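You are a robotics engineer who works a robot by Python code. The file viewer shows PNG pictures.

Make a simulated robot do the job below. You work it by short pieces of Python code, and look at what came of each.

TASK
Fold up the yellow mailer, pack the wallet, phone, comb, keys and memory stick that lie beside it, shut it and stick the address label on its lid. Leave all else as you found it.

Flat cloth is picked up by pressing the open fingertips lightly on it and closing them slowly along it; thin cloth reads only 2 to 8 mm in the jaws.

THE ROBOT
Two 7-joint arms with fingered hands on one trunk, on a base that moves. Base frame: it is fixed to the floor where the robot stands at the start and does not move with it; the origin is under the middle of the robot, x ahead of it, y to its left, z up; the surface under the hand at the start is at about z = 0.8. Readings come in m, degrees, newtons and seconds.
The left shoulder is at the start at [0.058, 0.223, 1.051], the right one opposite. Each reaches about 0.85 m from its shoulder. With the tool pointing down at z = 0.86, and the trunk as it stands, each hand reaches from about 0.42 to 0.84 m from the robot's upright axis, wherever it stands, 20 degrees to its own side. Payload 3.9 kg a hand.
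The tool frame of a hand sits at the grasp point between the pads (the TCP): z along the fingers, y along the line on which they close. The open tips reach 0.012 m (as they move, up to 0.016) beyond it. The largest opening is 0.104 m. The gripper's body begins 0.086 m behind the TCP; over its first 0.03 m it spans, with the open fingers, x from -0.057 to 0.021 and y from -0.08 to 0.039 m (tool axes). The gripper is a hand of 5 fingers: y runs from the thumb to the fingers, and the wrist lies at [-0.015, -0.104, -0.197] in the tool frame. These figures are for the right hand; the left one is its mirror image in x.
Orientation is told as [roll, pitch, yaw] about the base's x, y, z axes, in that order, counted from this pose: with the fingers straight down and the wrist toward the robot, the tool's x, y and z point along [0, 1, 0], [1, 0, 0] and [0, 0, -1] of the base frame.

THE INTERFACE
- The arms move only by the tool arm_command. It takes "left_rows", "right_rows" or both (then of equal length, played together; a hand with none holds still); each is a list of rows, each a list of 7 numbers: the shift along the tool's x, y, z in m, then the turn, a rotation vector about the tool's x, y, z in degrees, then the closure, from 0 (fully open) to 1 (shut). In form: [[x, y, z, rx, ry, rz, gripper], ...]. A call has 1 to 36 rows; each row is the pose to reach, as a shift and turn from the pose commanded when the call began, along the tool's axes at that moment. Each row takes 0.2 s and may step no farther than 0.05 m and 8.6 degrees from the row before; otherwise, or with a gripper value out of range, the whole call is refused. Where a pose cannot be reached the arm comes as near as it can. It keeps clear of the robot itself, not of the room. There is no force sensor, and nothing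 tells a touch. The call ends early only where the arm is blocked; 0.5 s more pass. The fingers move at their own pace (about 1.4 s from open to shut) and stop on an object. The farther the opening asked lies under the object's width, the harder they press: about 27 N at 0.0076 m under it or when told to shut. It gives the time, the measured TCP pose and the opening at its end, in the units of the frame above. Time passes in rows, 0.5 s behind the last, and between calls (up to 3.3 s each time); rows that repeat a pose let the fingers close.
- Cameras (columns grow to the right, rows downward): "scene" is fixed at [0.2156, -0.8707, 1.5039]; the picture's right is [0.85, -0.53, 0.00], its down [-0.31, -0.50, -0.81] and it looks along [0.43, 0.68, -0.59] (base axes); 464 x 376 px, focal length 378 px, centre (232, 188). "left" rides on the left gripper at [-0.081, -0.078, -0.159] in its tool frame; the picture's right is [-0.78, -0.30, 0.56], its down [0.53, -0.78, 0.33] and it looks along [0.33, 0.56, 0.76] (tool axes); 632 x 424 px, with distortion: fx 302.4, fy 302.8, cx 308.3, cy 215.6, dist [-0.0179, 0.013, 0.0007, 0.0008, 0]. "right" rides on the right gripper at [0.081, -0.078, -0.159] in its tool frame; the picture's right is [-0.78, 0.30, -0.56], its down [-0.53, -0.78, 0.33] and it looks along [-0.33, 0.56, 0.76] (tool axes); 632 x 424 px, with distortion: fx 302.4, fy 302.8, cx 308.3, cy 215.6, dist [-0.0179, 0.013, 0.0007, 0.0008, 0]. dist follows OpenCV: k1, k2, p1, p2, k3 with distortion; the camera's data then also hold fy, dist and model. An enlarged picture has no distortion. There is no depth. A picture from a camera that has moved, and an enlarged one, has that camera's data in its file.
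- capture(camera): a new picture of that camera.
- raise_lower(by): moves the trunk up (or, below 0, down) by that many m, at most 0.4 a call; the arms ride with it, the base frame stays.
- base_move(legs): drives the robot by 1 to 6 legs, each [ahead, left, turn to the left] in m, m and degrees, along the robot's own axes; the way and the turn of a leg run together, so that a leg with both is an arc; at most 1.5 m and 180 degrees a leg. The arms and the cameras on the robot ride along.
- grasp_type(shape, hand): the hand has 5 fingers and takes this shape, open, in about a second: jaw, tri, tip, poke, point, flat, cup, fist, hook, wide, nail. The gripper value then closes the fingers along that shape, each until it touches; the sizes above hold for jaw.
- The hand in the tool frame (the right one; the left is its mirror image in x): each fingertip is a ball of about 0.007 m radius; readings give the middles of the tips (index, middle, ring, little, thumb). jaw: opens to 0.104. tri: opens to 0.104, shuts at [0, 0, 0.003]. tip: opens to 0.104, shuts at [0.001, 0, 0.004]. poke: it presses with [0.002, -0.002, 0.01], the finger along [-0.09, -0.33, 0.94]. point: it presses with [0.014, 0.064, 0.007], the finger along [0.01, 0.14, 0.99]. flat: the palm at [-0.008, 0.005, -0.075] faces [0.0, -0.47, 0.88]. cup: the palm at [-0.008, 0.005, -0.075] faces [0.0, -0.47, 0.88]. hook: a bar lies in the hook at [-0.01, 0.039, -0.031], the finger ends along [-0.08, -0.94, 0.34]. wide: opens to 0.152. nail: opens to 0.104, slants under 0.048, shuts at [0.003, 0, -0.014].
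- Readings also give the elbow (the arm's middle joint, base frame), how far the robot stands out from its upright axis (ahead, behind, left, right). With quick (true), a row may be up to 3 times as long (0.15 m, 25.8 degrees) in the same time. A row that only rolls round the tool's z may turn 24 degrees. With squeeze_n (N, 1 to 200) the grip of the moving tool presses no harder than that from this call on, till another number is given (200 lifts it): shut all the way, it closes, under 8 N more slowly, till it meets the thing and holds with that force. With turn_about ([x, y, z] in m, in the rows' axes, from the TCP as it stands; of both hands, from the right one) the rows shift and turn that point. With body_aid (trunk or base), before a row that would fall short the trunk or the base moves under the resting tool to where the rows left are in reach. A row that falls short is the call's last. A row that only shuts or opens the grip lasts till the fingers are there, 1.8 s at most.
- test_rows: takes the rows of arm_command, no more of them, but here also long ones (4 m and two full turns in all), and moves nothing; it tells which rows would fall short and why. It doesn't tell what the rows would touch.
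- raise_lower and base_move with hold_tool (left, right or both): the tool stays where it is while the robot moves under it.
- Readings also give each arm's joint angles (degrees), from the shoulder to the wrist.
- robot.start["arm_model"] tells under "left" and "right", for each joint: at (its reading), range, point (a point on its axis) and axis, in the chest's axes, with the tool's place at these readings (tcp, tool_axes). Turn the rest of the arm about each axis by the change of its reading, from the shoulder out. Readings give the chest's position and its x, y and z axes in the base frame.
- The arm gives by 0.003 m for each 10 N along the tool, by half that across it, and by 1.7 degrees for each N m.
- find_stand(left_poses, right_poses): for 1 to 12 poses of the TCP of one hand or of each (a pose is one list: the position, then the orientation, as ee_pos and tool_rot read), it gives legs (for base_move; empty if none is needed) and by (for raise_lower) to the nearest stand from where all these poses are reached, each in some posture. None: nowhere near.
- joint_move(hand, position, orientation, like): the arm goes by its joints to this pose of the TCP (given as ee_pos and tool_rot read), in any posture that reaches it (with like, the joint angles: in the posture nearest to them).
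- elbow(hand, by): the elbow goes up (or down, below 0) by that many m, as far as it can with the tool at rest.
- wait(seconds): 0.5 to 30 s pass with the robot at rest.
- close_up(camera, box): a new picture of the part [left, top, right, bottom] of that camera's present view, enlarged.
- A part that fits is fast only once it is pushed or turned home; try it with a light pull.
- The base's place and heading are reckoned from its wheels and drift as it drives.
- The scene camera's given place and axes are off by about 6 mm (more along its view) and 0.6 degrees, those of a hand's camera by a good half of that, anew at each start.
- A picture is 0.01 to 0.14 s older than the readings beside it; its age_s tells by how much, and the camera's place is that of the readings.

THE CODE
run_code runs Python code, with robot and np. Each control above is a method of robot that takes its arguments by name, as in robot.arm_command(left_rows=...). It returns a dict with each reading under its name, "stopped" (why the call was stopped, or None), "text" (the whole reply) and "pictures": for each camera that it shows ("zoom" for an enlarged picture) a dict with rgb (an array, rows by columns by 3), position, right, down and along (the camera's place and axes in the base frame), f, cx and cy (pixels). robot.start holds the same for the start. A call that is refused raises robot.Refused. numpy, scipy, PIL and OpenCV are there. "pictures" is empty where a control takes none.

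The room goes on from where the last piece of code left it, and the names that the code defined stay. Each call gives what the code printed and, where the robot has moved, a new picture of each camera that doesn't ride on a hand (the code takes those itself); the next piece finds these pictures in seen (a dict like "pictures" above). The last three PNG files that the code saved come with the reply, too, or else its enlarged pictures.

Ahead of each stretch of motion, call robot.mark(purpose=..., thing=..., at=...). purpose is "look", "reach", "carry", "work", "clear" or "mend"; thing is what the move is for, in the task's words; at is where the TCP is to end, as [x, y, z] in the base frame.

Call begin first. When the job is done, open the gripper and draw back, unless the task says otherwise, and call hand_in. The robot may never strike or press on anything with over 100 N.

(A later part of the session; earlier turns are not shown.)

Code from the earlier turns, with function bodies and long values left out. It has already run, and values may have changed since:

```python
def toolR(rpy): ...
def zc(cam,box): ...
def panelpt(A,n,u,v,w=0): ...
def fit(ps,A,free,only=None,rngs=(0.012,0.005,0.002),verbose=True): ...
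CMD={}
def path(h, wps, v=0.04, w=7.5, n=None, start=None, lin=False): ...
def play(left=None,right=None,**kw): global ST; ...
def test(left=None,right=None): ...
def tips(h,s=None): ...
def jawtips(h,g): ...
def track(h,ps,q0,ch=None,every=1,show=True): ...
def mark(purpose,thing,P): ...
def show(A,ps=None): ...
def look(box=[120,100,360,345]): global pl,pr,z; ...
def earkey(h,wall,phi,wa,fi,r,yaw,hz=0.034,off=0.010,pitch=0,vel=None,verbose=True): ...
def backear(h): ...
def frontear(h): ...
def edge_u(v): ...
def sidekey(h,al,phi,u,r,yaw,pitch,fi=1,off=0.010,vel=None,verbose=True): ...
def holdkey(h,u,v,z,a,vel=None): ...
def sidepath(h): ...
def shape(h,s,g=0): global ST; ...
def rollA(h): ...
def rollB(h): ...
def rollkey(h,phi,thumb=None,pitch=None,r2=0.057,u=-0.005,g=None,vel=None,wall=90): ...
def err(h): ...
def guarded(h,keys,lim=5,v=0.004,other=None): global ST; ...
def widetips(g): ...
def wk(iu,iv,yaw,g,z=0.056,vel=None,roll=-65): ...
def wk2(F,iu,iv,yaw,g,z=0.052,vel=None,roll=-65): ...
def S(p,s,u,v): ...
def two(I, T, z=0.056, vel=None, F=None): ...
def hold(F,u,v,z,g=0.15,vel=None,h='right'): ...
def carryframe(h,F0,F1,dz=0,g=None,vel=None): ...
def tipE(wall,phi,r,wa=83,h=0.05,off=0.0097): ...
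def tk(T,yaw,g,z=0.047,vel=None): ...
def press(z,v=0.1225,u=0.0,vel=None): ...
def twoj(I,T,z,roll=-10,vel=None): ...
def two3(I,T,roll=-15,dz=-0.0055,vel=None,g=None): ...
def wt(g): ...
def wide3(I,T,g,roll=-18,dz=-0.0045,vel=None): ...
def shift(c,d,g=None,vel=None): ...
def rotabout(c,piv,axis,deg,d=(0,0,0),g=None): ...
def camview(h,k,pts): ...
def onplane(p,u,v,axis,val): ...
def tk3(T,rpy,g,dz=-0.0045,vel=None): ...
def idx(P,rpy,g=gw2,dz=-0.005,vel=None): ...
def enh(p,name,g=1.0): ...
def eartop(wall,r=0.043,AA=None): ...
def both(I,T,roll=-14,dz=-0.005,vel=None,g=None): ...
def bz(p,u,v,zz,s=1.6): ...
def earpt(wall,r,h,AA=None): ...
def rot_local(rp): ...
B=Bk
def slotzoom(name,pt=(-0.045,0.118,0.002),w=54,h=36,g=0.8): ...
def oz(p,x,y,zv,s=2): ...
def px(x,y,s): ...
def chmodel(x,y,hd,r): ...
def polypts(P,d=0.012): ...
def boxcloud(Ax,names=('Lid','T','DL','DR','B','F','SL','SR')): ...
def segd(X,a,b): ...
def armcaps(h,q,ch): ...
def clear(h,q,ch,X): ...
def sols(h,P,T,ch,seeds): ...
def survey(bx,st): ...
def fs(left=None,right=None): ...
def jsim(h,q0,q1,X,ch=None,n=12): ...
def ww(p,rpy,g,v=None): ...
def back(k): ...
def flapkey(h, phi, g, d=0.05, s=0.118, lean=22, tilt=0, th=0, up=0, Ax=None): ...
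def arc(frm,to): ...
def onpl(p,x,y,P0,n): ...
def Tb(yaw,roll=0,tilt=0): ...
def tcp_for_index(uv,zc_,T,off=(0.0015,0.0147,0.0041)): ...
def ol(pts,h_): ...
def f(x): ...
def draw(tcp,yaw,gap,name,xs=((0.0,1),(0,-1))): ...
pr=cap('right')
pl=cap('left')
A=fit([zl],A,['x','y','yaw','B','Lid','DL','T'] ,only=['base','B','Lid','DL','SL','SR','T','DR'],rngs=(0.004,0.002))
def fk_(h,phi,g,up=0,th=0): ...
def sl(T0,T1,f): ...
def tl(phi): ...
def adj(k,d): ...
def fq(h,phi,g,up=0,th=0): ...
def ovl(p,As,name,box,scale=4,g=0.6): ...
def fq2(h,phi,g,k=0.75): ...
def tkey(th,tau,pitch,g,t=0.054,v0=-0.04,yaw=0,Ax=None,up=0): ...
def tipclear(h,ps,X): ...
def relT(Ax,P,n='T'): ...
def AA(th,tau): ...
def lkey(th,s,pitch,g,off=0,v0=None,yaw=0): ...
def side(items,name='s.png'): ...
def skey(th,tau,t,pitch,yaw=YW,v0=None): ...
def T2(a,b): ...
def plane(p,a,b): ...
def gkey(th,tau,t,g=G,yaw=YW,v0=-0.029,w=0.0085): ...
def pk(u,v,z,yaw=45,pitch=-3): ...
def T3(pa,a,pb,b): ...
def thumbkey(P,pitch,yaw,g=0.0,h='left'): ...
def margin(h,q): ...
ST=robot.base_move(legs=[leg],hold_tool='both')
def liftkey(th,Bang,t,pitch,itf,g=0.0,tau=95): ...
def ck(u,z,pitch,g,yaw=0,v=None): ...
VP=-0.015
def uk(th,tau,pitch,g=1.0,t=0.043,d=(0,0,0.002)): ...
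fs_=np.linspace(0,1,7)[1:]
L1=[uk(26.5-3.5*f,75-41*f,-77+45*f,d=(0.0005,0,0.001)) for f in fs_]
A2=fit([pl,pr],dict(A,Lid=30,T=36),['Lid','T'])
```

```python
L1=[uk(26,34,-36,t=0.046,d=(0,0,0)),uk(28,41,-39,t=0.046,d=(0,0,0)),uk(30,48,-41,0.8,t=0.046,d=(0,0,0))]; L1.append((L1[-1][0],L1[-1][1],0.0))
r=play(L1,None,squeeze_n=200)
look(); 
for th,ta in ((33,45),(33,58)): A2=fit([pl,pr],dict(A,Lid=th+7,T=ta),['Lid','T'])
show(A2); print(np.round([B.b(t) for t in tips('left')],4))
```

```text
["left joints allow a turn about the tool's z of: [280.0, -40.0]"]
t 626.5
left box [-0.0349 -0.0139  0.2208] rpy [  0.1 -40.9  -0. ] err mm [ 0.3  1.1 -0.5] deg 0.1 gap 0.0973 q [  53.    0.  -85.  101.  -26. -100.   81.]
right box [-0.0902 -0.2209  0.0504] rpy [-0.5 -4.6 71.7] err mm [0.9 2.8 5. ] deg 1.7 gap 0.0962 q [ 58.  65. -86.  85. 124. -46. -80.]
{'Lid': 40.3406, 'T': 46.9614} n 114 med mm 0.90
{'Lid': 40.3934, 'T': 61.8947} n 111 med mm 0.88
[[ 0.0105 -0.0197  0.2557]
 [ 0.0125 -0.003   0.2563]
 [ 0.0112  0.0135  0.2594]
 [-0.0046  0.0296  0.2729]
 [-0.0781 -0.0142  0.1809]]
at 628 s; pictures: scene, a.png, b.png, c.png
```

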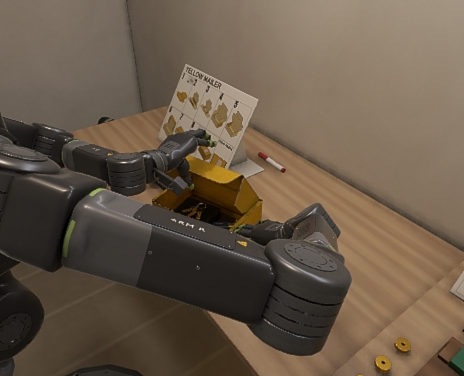

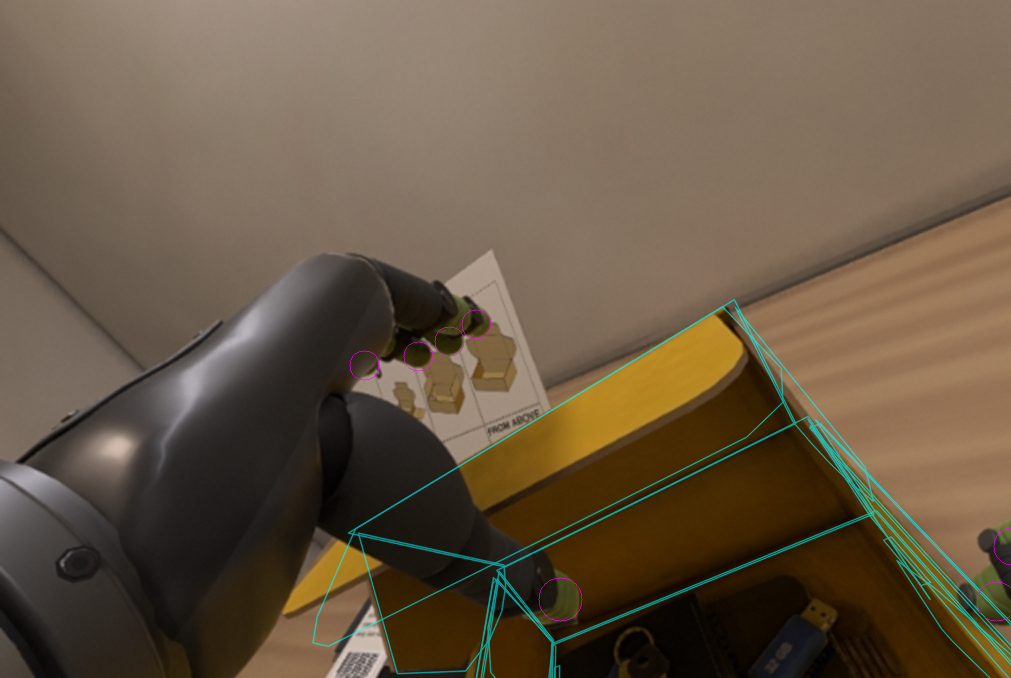

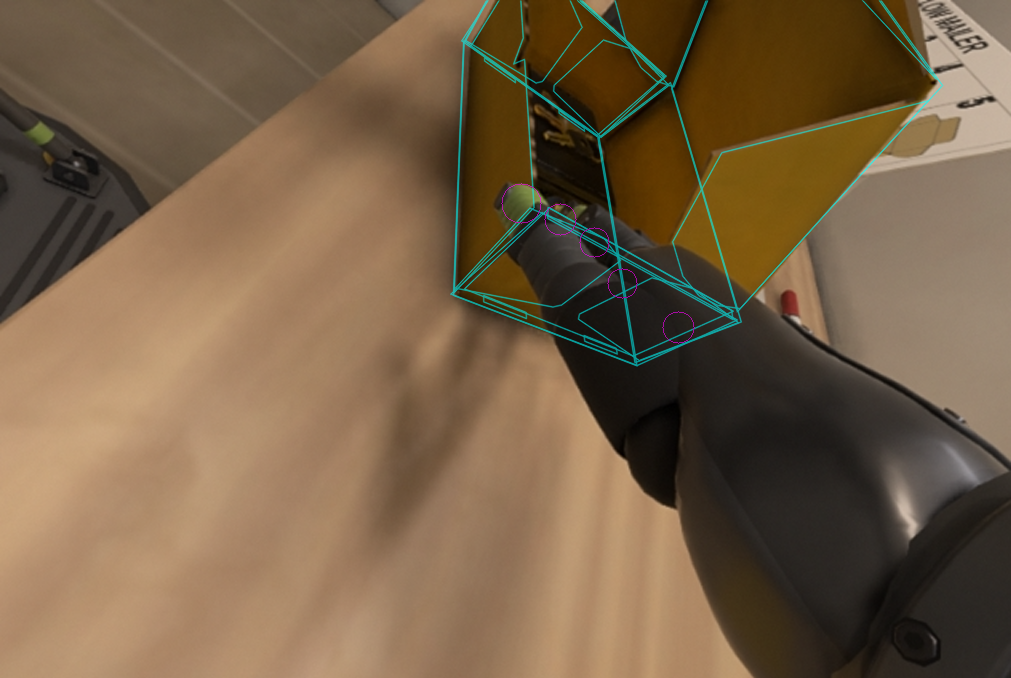

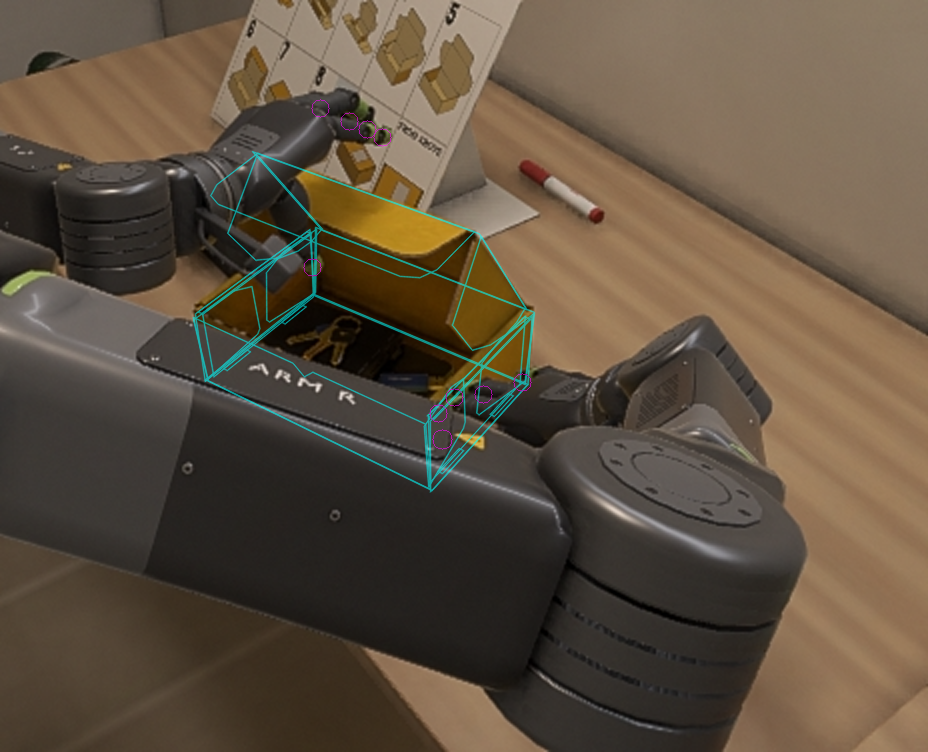

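```python
A2=fit([pl,pr],dict(A,Lid=41,T=43),['Lid','T'],rngs=(0.005,0.002))
G=0.23; VT=0.0
def tk2(th,tau,t,pitch,Bang=84,w=0.009,g=G,show_=True):
    Ax=dict(A,B=Bang,Lid=th+90-Bang,T=tau); P=panelpt(Ax,'T',0.3095+t,VT,-w); T=B.R@toolR((0,pitch,-15)); jt=jawtips('left',g)
    k=(P-T@jt[4],T,g)
    if show_: print(th,tau,'thumb',np.round(B.b(P),4),'fingers on lid (s,n)',relT(Ax,np.array([k[0]+T@x for x in jt[:2]]),'Lid').tolist(),'tip',np.round(B.b(panelpt(Ax,'T',0.382,0,-0.0027)),4))
    return k,Ax
seq=[tk2(34,44,0.056,6,83,w=0.016),tk2(41,50,0.055,5,83),tk2(46,63,0.054,2),tk2(49,77,0.052,-2),tk2(52,89,0.051,-7),tk2(56,96,0.05,-11,85)]
W=[thumbkey((-0.1,-0.01,0.2),-27,-5,0.0),thumbkey((-0.096,-0.005,0.236),-10,-10,0.1)]+[k for k,_ in seq[:1]]
L1=path('left',W); print(len(L1),[round(k[2],2) for k in L1]); print(tipclear('left',L1,boxcloud(dict(A,Lid=41,T=44))))
L2=path('left',[k for k,_ in seq[1:]],start=seq[0][0],v=0.014); print(len(L2))
track('left',L1+L2,ST['left_joint angles'],every=3); test(L1+L2,None)
side([(dict(A,Lid=41,T=44),k) for k in L1[1::2]]+[(a,k) for k,a in seq[2:]])
```

```text
{'Lid': 40.3915, 'T': 46.8059} n 115 med mm 0.89
34 44 thumb [-0.049   0.      0.2298] fingers on lid (s,n) [[0.1446, -0.0411], [0.1416, -0.0442]] tip [-0.0679 -0.      0.2202]
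41 50 thumb [-0.0673  0.      0.1991] fingers on lid (s,n) [[0.1287, -0.0257], [0.1253, -0.0284]] tip [-0.0847  0.      0.1925]
46 63 thumb [-0.077  0.     0.173] fingers on lid (s,n) [[0.1169, -0.016], [0.1133, -0.0184]] tip [-0.0924  0.      0.161 ]
49 77 thumb [-0.0755  0.      0.153 ] fingers on lid (s,n) [[0.1061, -0.0129], [0.1022, -0.0153]] tip [-0.0884  0.      0.1359]
52 89 thumb [-0.0722  0.      0.1363] fingers on lid (s,n) [[0.0979, -0.0135], [0.0939, -0.0157]] tip [-0.0808  0.      0.1156]
56 96 thumb [-0.0721 -0.      0.122 ] fingers on lid (s,n) [[0.0919, -0.0141], [0.0877, -0.016]] tip [-0.0771  0.      0.0991]
7 [0.0, 0.0, 0.04, 0.08, 0.12, 0.18, 0.23]
[0.03, 0.029, 0.025, 0.026, 0.025, 0.014, 0.009]
8
0 [ 53.   1. -81. 104. -18. -99.  77.] err 0.000 0.0 margin 16 elbow [-0.22  0.3   0.26] wrist [-0.24  0.01  0.33]
3 [  57.   -0.  -66.  103.    7. -101.   64.] err 0.000 0.0 margin 14 elbow [-0.2   0.3   0.28] wrist [-0.19  0.02  0.41]
6 [ 62.  -4. -56.  81.  27. -96.  47.] err 0.000 0.0 margin 19 elbow [-0.19  0.28  0.31] wrist [-0.08  0.02  0.43]
9 [ 57.  -2. -59.  86.  24. -95.  50.] err 0.000 0.0 margin 20 elbow [-0.2   0.29  0.29] wrist [-0.1   0.02  0.4 ]
12 [ 52.   1. -64.  91.  16. -89.  55.] err 0.000 0.0 margin 24 elbow [-0.22  0.31  0.26] wrist [-0.13  0.03  0.35]
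14 [ 47.   4. -69.  94.   5. -81.  60.] err 0.000 0.0 margin 27 elbow [-0.24  0.32  0.24] wrist [-0.16  0.04  0.31]
15 rows: every row is in reach
left fingertips at the last pose, as now bent (base frame): [[0.632, -0.183, 0.944], [0.631, -0.166, 0.944], [0.629, -0.149, 0.947], [0.62, -0.136, 0.966], [0.518, -0.195, 0.923]]
at 630 s; pictures: scene, s.png
```

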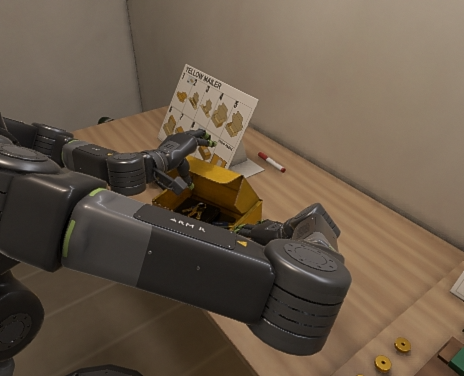

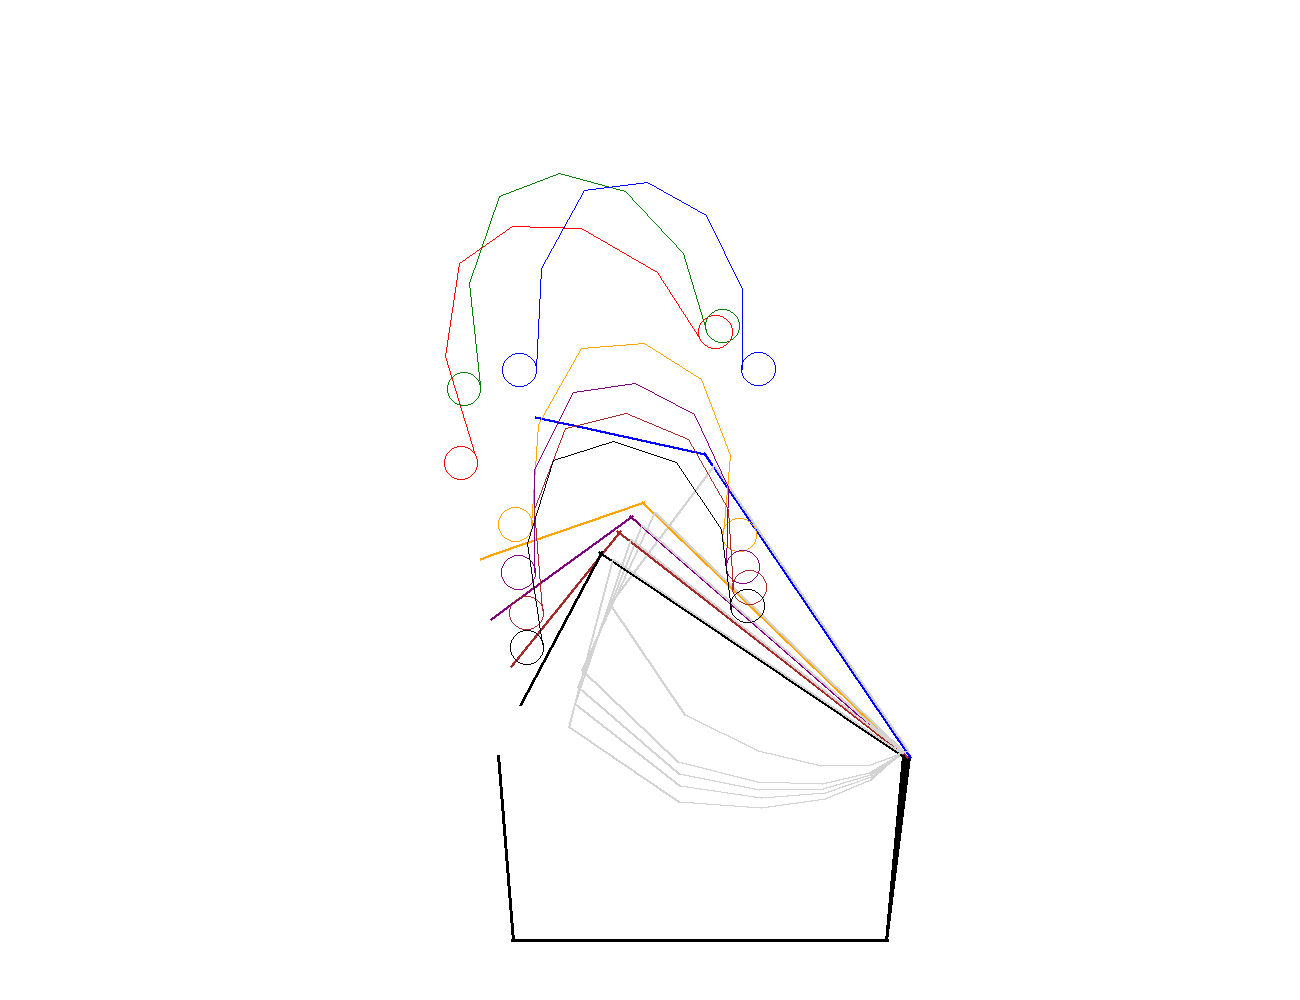

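```python
W=[thumbkey((-0.1,-0.01,0.2),-27,-5,0.12),thumbkey((-0.094,-0.005,0.236),-10,-10,0.23)]+[k for k,_ in seq[:1]]
L1=path('left',W,n=8); L2=path('left',[k for k,_ in seq[1:4]],start=seq[0][0],v=0.014); print([round(k[2],2) for k in L1+L2])
mark('work','tuck flap of the yellow mailer',L2[-1][0])
r=play(L1+L2,None)
look(); A2=fit([pl,pr],seq[3][1],['Lid','T','B']); show(A2); print(np.round([B.b(t) for t in tips('left')],4)); print(relT(A2,tips('left')[4:],'T').tolist())
```

```text
[0.05, 0.1, 0.14, 0.18, 0.22, 0.23, 0.23, 0.23, 0.23, 0.23, 0.23, 0.23, 0.23, 0.23]
["left joints allow a turn about the tool's z of: [140.0, -90.0]"]
t 633.2
left box [-0.0303 -0.0101  0.1567] rpy [  0.3  -1.8 -15. ] err mm [-1.1  2.3 -0.2] deg 0.4 gap 0.0783 q [ 56.   3. -70.  92.  21. -88.  60.]
right box [-0.0904 -0.2207  0.0504] rpy [-0.5 -4.6 71.7] err mm [0.8 3.  5. ] deg 1.7 gap 0.0962 q [ 58.  65. -85.  85. 124. -46. -80.]
{'Lid': 55.2447, 'T': 70.0396, 'B': 84.0207} n 94 med mm 1.04
[[ 0.0137 -0.0278  0.1538]
 [ 0.0186 -0.0119  0.1547]
 [ 0.0218  0.0045  0.1581]
 [ 0.0235  0.0186  0.1711]
 [-0.0774  0.0023  0.1538]]
[[0.0531, -0.0047]]
at 633 s; pictures: scene, a.png, b.png, c.png
```

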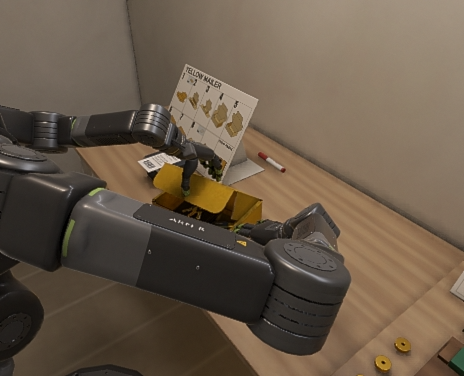

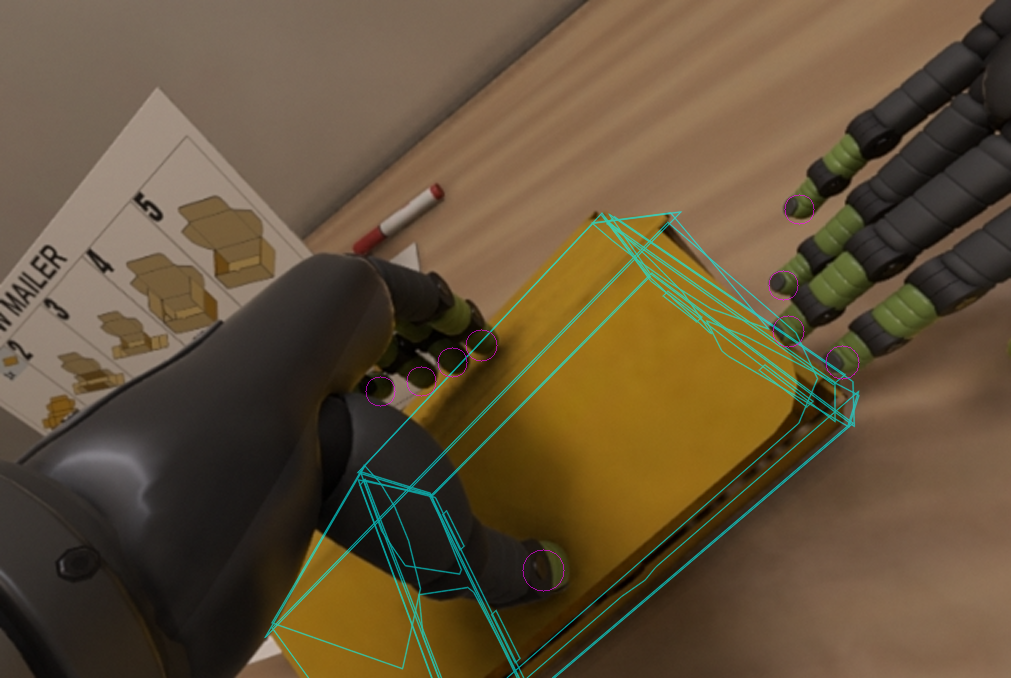

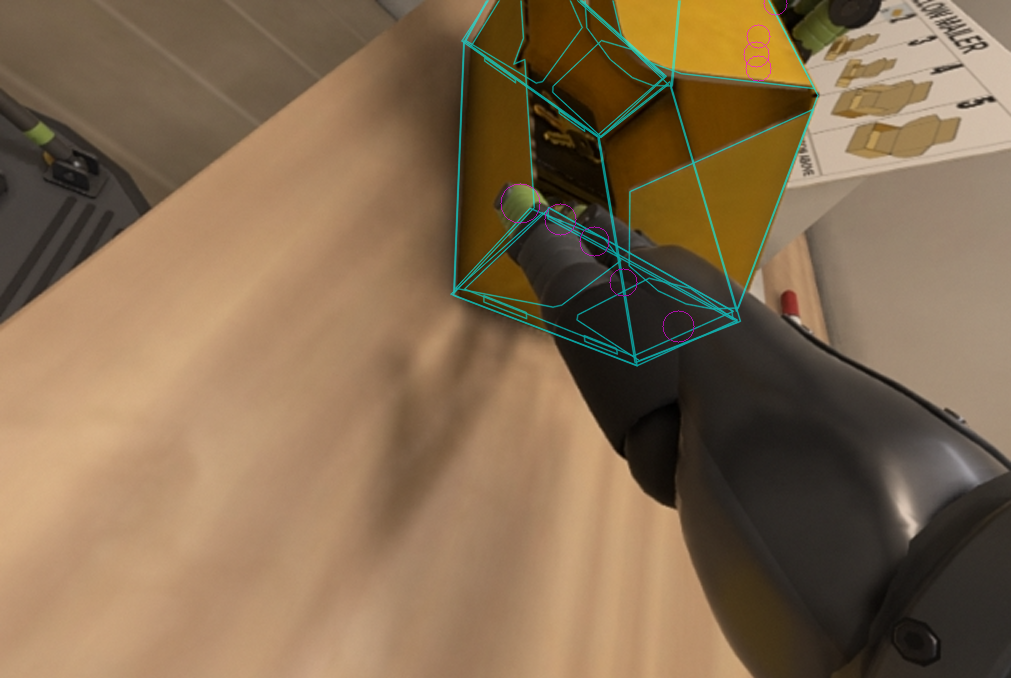

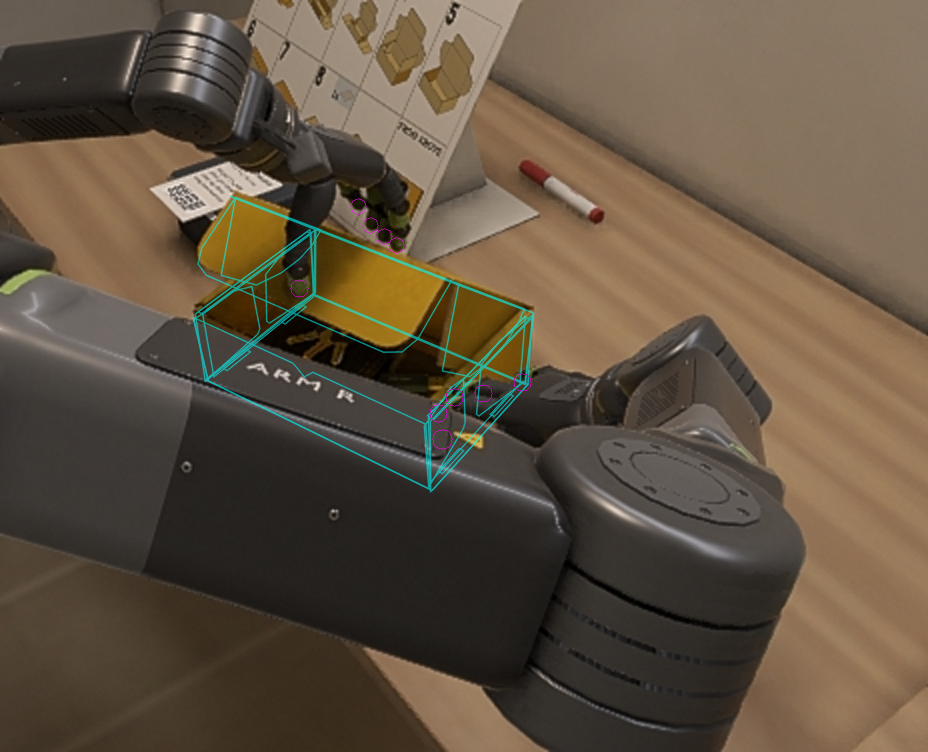

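```python
L2=path('left',[adj(k,(0.002,-0.001,-0.001)) for k,_ in seq[4:]],v=0.011); print(len(L2))
r=play(L2,None)
look(); A2=fit([pl,pr],seq[5][1],['Lid','T','B']); show(A2); print(np.round([B.b(t) for t in tips('left')],4)); print(relT(A2,tips('left')[4:],'T').tolist(),relT(A2,tips('left')[:2],'Lid').tolist())
z1=zc('left',[380,100,600,330]); enh(z1,'a.png',0.6)
z2=zc('right',[290,0,510,170]); enh(z2,'c.png',0.6)
```

```text
3
["left joints allow a turn about the tool's z of: [160.0, -60.0]"]
t 634.4
left box [-0.0257 -0.0113  0.1332] rpy [ -0.1 -10.8 -14.9] err mm [-0.8  1.8  0.9] deg 0.2 gap 0.0803 q [ 52.   6. -74.  94.   9. -81.  66.]
right box [-0.0905 -0.2212  0.0501] rpy [-0.3 -4.4 71.5] err mm [0.7 2.5 4.7] deg 1.5 gap 0.0962 q [ 58.  65. -86.  85. 124. -46. -80.]
{'Lid': 61.4787, 'T': 95.1782, 'B': 84.1369} n 63 med mm 0.97
[[ 0.0182 -0.0289  0.1378]
 [ 0.0229 -0.013   0.1386]
 [ 0.0257  0.0036  0.1417]
 [ 0.0254  0.0183  0.1541]
 [-0.072   0.0009  0.1212]]
[[0.0523, -0.0087]] [[0.091, -0.0127], [0.0876, -0.016]]
at 634 s; pictures: scene, b.png, a.png, c.png
```

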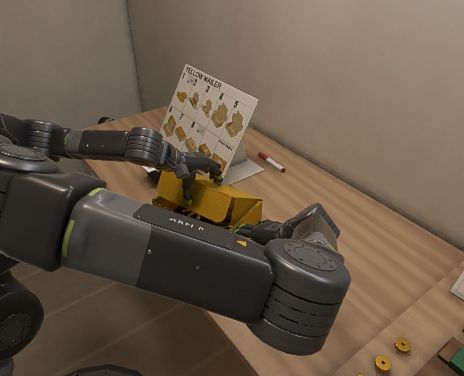

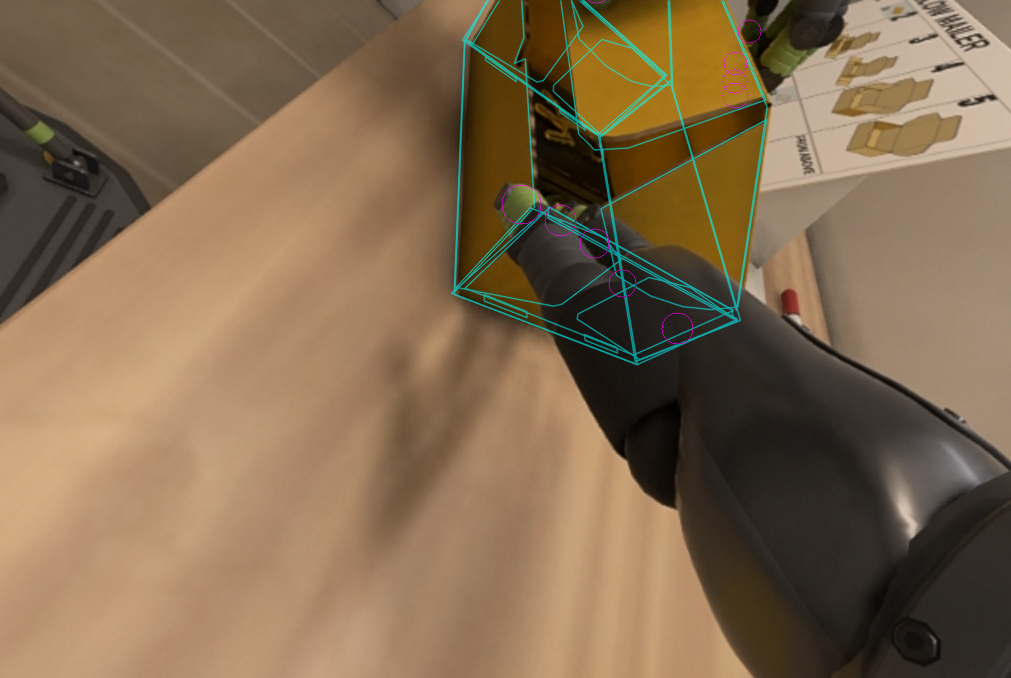

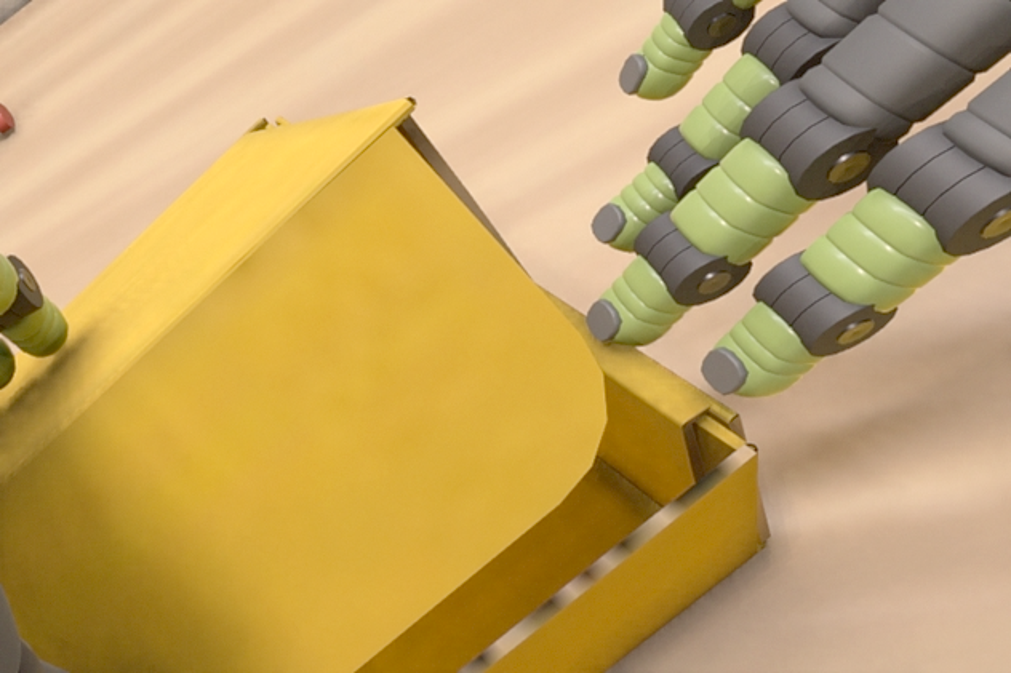

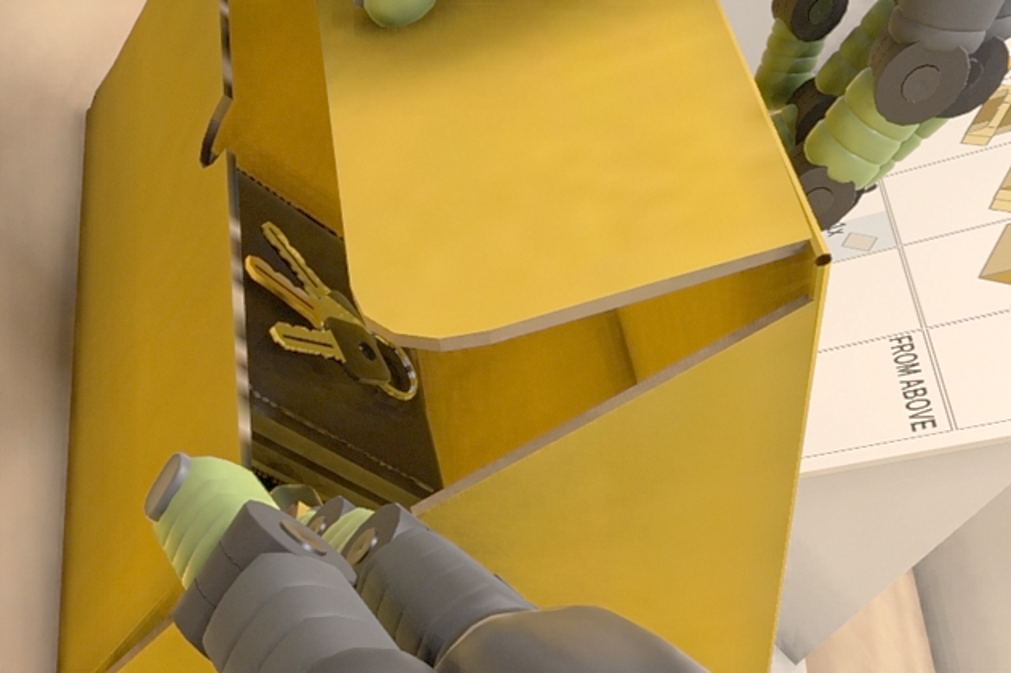

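```python
print('ridge R',T3(z1,(411,100),z2,(824,260)))
print('tuck',T3(z1,(604,377),z2,(441,339)),T3(z1,(607,420),z2,(396,334)),T3(z1,(592,466),z2,(364,316)),T3(z1,(560,504),z2,(350,285)))
o,n=plane(z1,(560,504),(360,668))
print('edge',[np.round(B.b(onpl(z2,*px(*q,1.6),o,n)),4) for q in [(349,275),(335,150),(320,20)]])
o,n=plane(z1,(745,448),(465,665))
print('F inner',[np.round(B.b(onpl(z2,*px(*q,1.6),o,n)),4) for q in [(251,440),(244,300),(236,165)]])
print('model',np.round(B.b(panelpt(A2,'Lid',0.3095,-0.1145,-0.002)),4),np.round(B.b(panelpt(A2,'T',0.382,-0.09,-0.0027)),4),np.round(B.b(panelpt(A2,'F',-0.1565,-0.09,0)),4))
```

```text
ridge R (array([-0.037 , -0.1115,  0.1627]), [0.0003, 0.0003])
tuck (array([-0.0702, -0.1043,  0.1145]), [0.0004, 0.0004]) (array([-0.0739, -0.0997,  0.1085]), [0.0001, 0.0001]) (array([-0.0766, -0.0925,  0.1043]), [0.0, 0.0]) (array([-0.0778, -0.0838,  0.1033]), [0.0002, 0.0002])
edge [array([-0.0773, -0.0799,  0.1028]), array([-0.0766, -0.0407,  0.103 ]), array([-0.0758,  0.0081,  0.103 ])]
F inner [array([-0.0805, -0.1018,  0.0767]), array([-0.0786, -0.0583,  0.0755]), array([-0.0761, -0.0062,  0.0733])]
model [-0.0389 -0.1145  0.164 ] [-0.0767 -0.09    0.1006] [-0.0839 -0.09    0.0768]
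at 634 s; pictures: none, as the robot has not moved
```

```python
ks=[adj(thumbkey((u,0.0,z_),p,-15,G),(0.001,-0.001,0.0)) for u,z_,p in [(-0.0712,0.113,-13),(-0.072,0.104,-15.5),(-0.073,0.096,-18),(-0.0738,0.0885,-20)]]
for k,th in zip(ks,(59,62,65,67.5)): print(relT(dict(A,B=84,Lid=th+6),np.array([k[0]+k[1]@x for x in jawtips('left',G)[:2]]),'Lid').tolist())
r=play(ks,None)
look(); A2=fit([pl,pr],dict(A,B=84,Lid=73,T=94),['Lid','T','B']); show(A2); print(np.round([B.b(t) for t in tips('left')],4))
z1=zc('left',[380,60,600,290]); enh(z1,'a.png',0.6)
z2=zc('right',[290,0,510,170]); enh(z2,'c.png',0.6)
```

```text
[[0.0883, -0.014], [0.084, -0.0158]]
[[0.0867, -0.0134], [0.0823, -0.0149]]
[[0.0862, -0.0134], [0.0816, -0.0147]]
[[0.0855, -0.0125], [0.081, -0.0136]]
["left joints allow a turn about the tool's z of: [70.0, -60.0]"]
t 635.7
left box [-0.0319 -0.0114  0.1063] rpy [  0.  -19.8 -14.9] err mm [-2.   1.1 -0.7] deg 0.2 gap 0.0779 q [ 47.   8. -79.  96.  -6. -76.  72.]
right box [-0.0903 -0.2208  0.0504] rpy [-0.4 -4.7 71.6] err mm [0.9 2.8 5. ] deg 1.8 gap 0.0962 q [ 58.  65. -86.  85. 124. -46. -80.]
{'Lid': 73.099, 'T': 100.8428, 'B': 83.5865} n 74 med mm 0.86
[[ 0.0108 -0.0286  0.1182]
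 [ 0.0154 -0.0127  0.119 ]
 [ 0.0176  0.004   0.1219]
 [ 0.0156  0.0191  0.1336]
 [-0.0741 -0.0001  0.0871]]
at 636 s; pictures: scene, b.png, a.png, c.png
```

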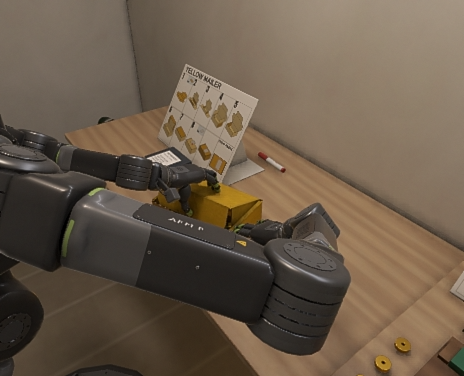

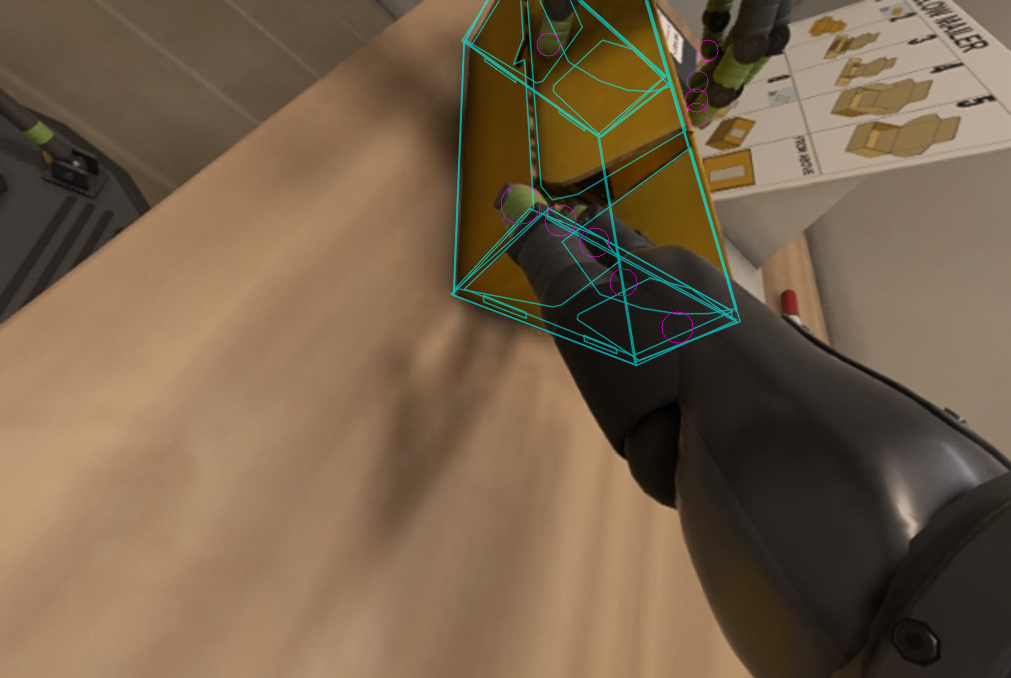

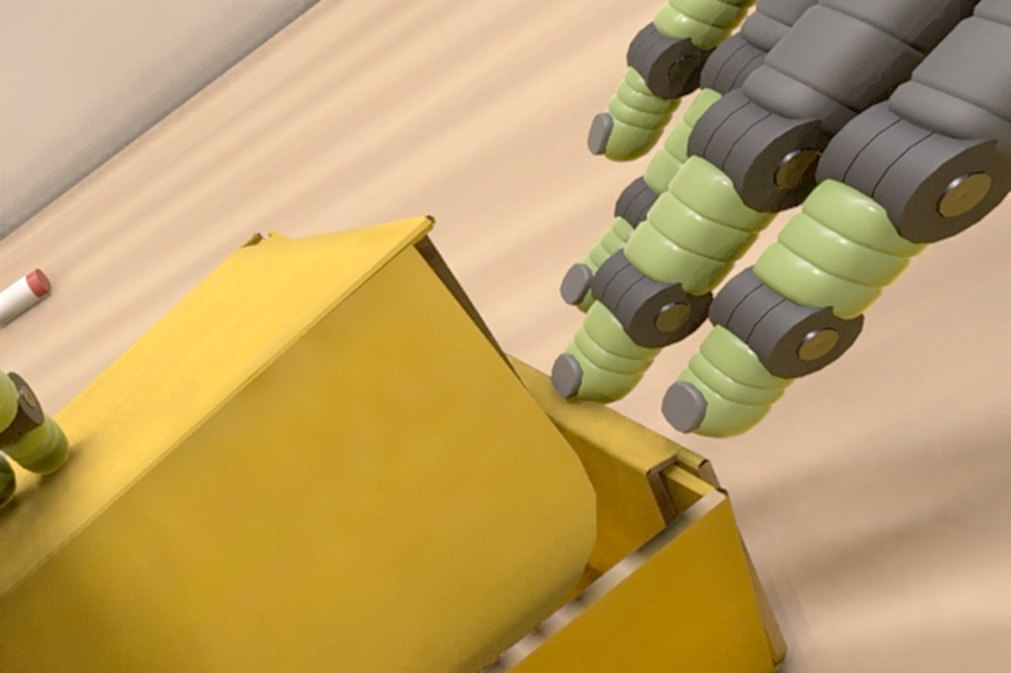

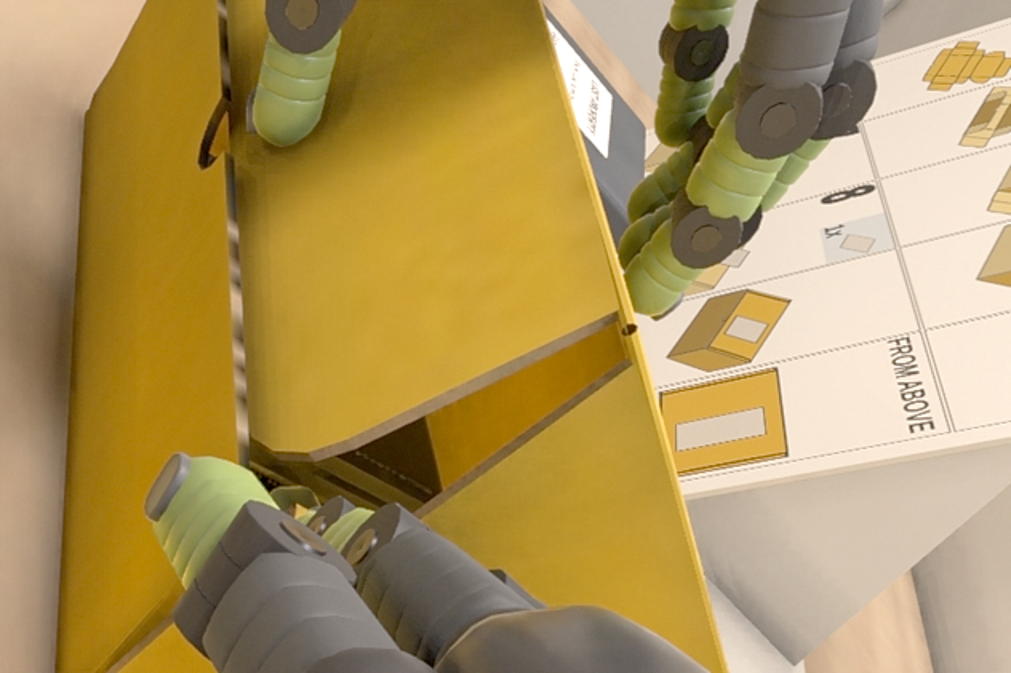

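```python
def ikey(u,z_,p,g,v=-0.0286):
    T=B.R@toolR((0,p,-15)); return (B.w((u,v,z_))-T@jawtips('left',g)[0],T,g)
print(np.round(B.b(CMD['left'][0]+CMD['left'][1]@jawtips('left',G)[0]),4))
ks=[ikey(*a) for a in [(0.0125,0.1125,-15.8,0.23),(0.011,0.109,-12,0.17),(0.009,0.106,-9,0.07),(0.006,0.102,-7,0),(0.002,0.096,-6,0),(-0.002,0.090,-5,0),(-0.005,0.0855,-5,0),(-0.006,0.083,-5,0)]]
for k in ks: print(np.round(B.b(k[0]+k[1]@jawtips('left',k[2])[4]),4))
mark('work','lid of the yellow mailer',ks[-1][0])
r=play(ks,None)
look(); show(AA(91,88)); print(np.round([B.b(t) for t in tips('left')],4))
z1=zc('left',[330,60,600,330]); enh(z1,'c.png',0.6)
```

```text
[ 0.0123 -0.03    0.1201]
[-0.0746  0.0009  0.0876]
[-0.0834  0.0029  0.0889]
[-0.0962  0.0058  0.0895]
[-0.1067  0.0078  0.0885]
[-0.1109  0.0079  0.0846]
[-0.115   0.0079  0.0806]
[-0.118   0.0079  0.0761]
[-0.119   0.0079  0.0736]
["left joints allow a turn about the tool's z of: [160.0, -60.0]"]
t 637.9
left box [-0.0595 -0.0065  0.0816] rpy [  0.1  -5.6 -14.8] err mm [2.  1.  0.8] deg 0.6 gap 0.0938 q [ 48.   6. -76.  94.   9. -81.  67.]
right box [-0.0901 -0.221   0.0502] rpy [-0.3 -4.6 71.6] err mm [1.1 2.6 4.8] deg 1.7 gap 0.0962 q [ 58.  65. -85.  85. 124. -46. -80.]
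[[-0.0127 -0.0252  0.0813]
 [ 0.0012 -0.0111  0.0835]
 [ 0.005   0.0051  0.0877]
 [ 0.0049  0.0212  0.1062]
 [-0.1161  0.008   0.075 ]]
at 641 s; pictures: scene, a.png, b.png, c.png
```

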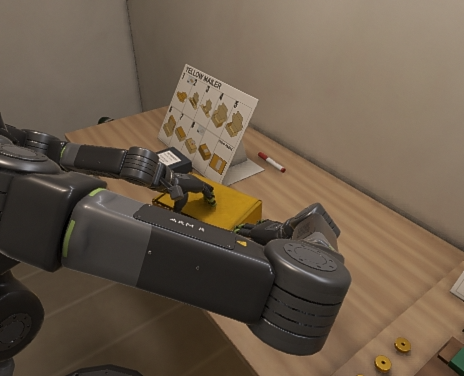

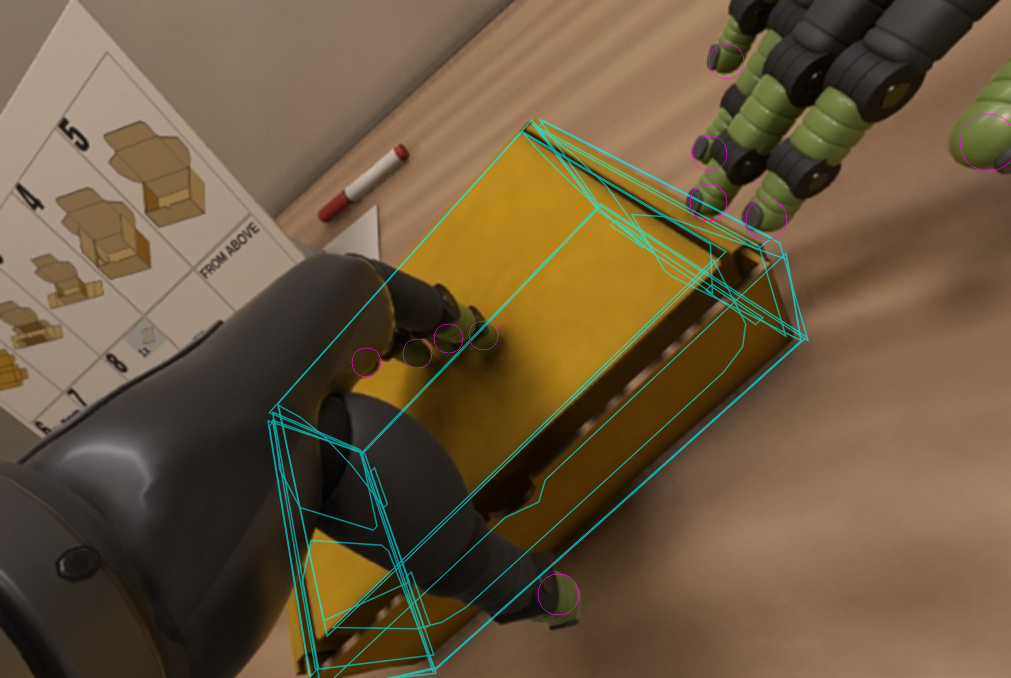

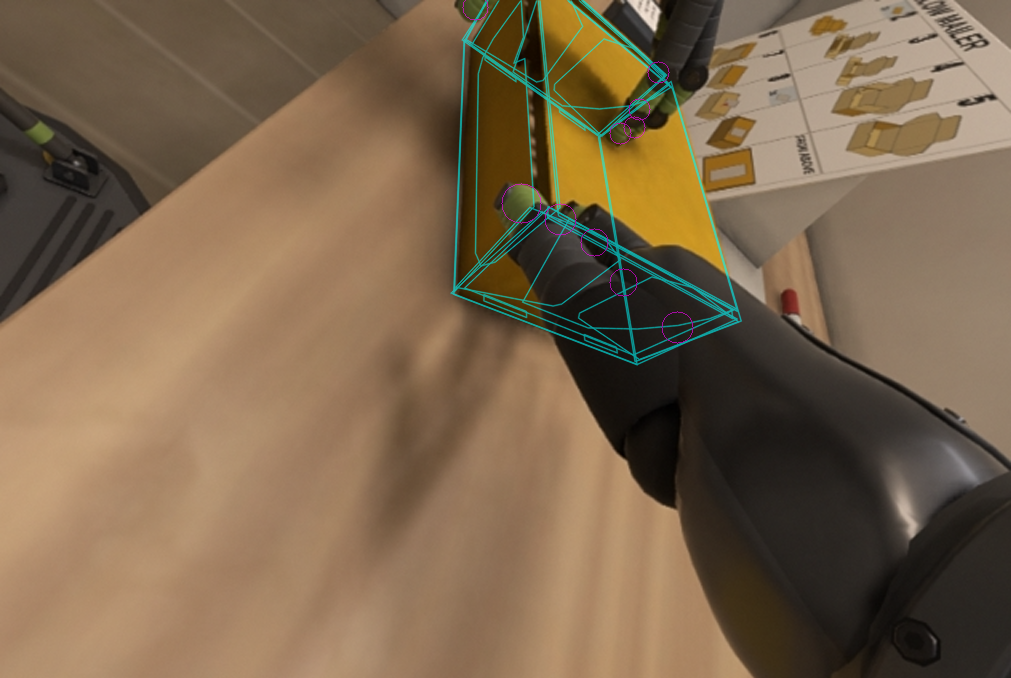

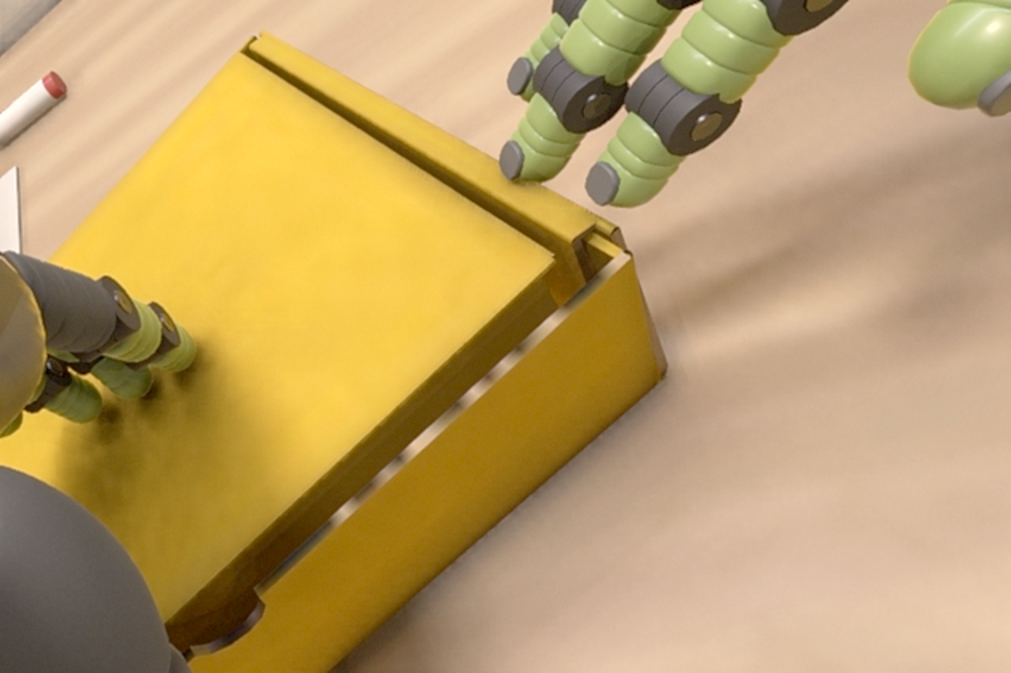

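```python
k0=CMD['left']; L1=[adj(k0,(0,0,dz)) for dz in (0.004,0.01,0.02,0.035)]
R1=[pk(-0.049,-0.1275,z_,yaw=72) for z_ in (0.076,0.085,0.097,0.112)]
mark('clear','lid of the yellow mailer',L1[-1][0])
r=play(L1,R1)
look(); show(dict(A,B=86,Lid=94,T=85))
z1=zc('left',[330,80,600,350]); enh(z1,'a.png',0.6)
z2=zc('right',[260,0,500,200]); enh(z2,'b.png',0.6)
```

```text
["left joints allow a turn about the tool's z of: [170.0, -50.0]", "right joints allow a turn about the tool's z of: [30.0, -130.0]"]
t 642.7
left box [-0.0623 -0.0056  0.1154] rpy [  0.2  -5.  -14.9] err mm [-0.8  1.9 -0.4] deg 0.2 gap 0.0946 q [ 50.   6. -75.  98.  12. -86.  66.]
right box [-0.092  -0.2214  0.0862] rpy [-0.1 -3.1 71.9] err mm [-0.8  2.3 -0.2] deg 0.2 gap 0.0962 q [ 62.  68. -85.  90. 120. -49. -73.]
at 646 s; pictures: scene, c.png, a.png, b.png
```

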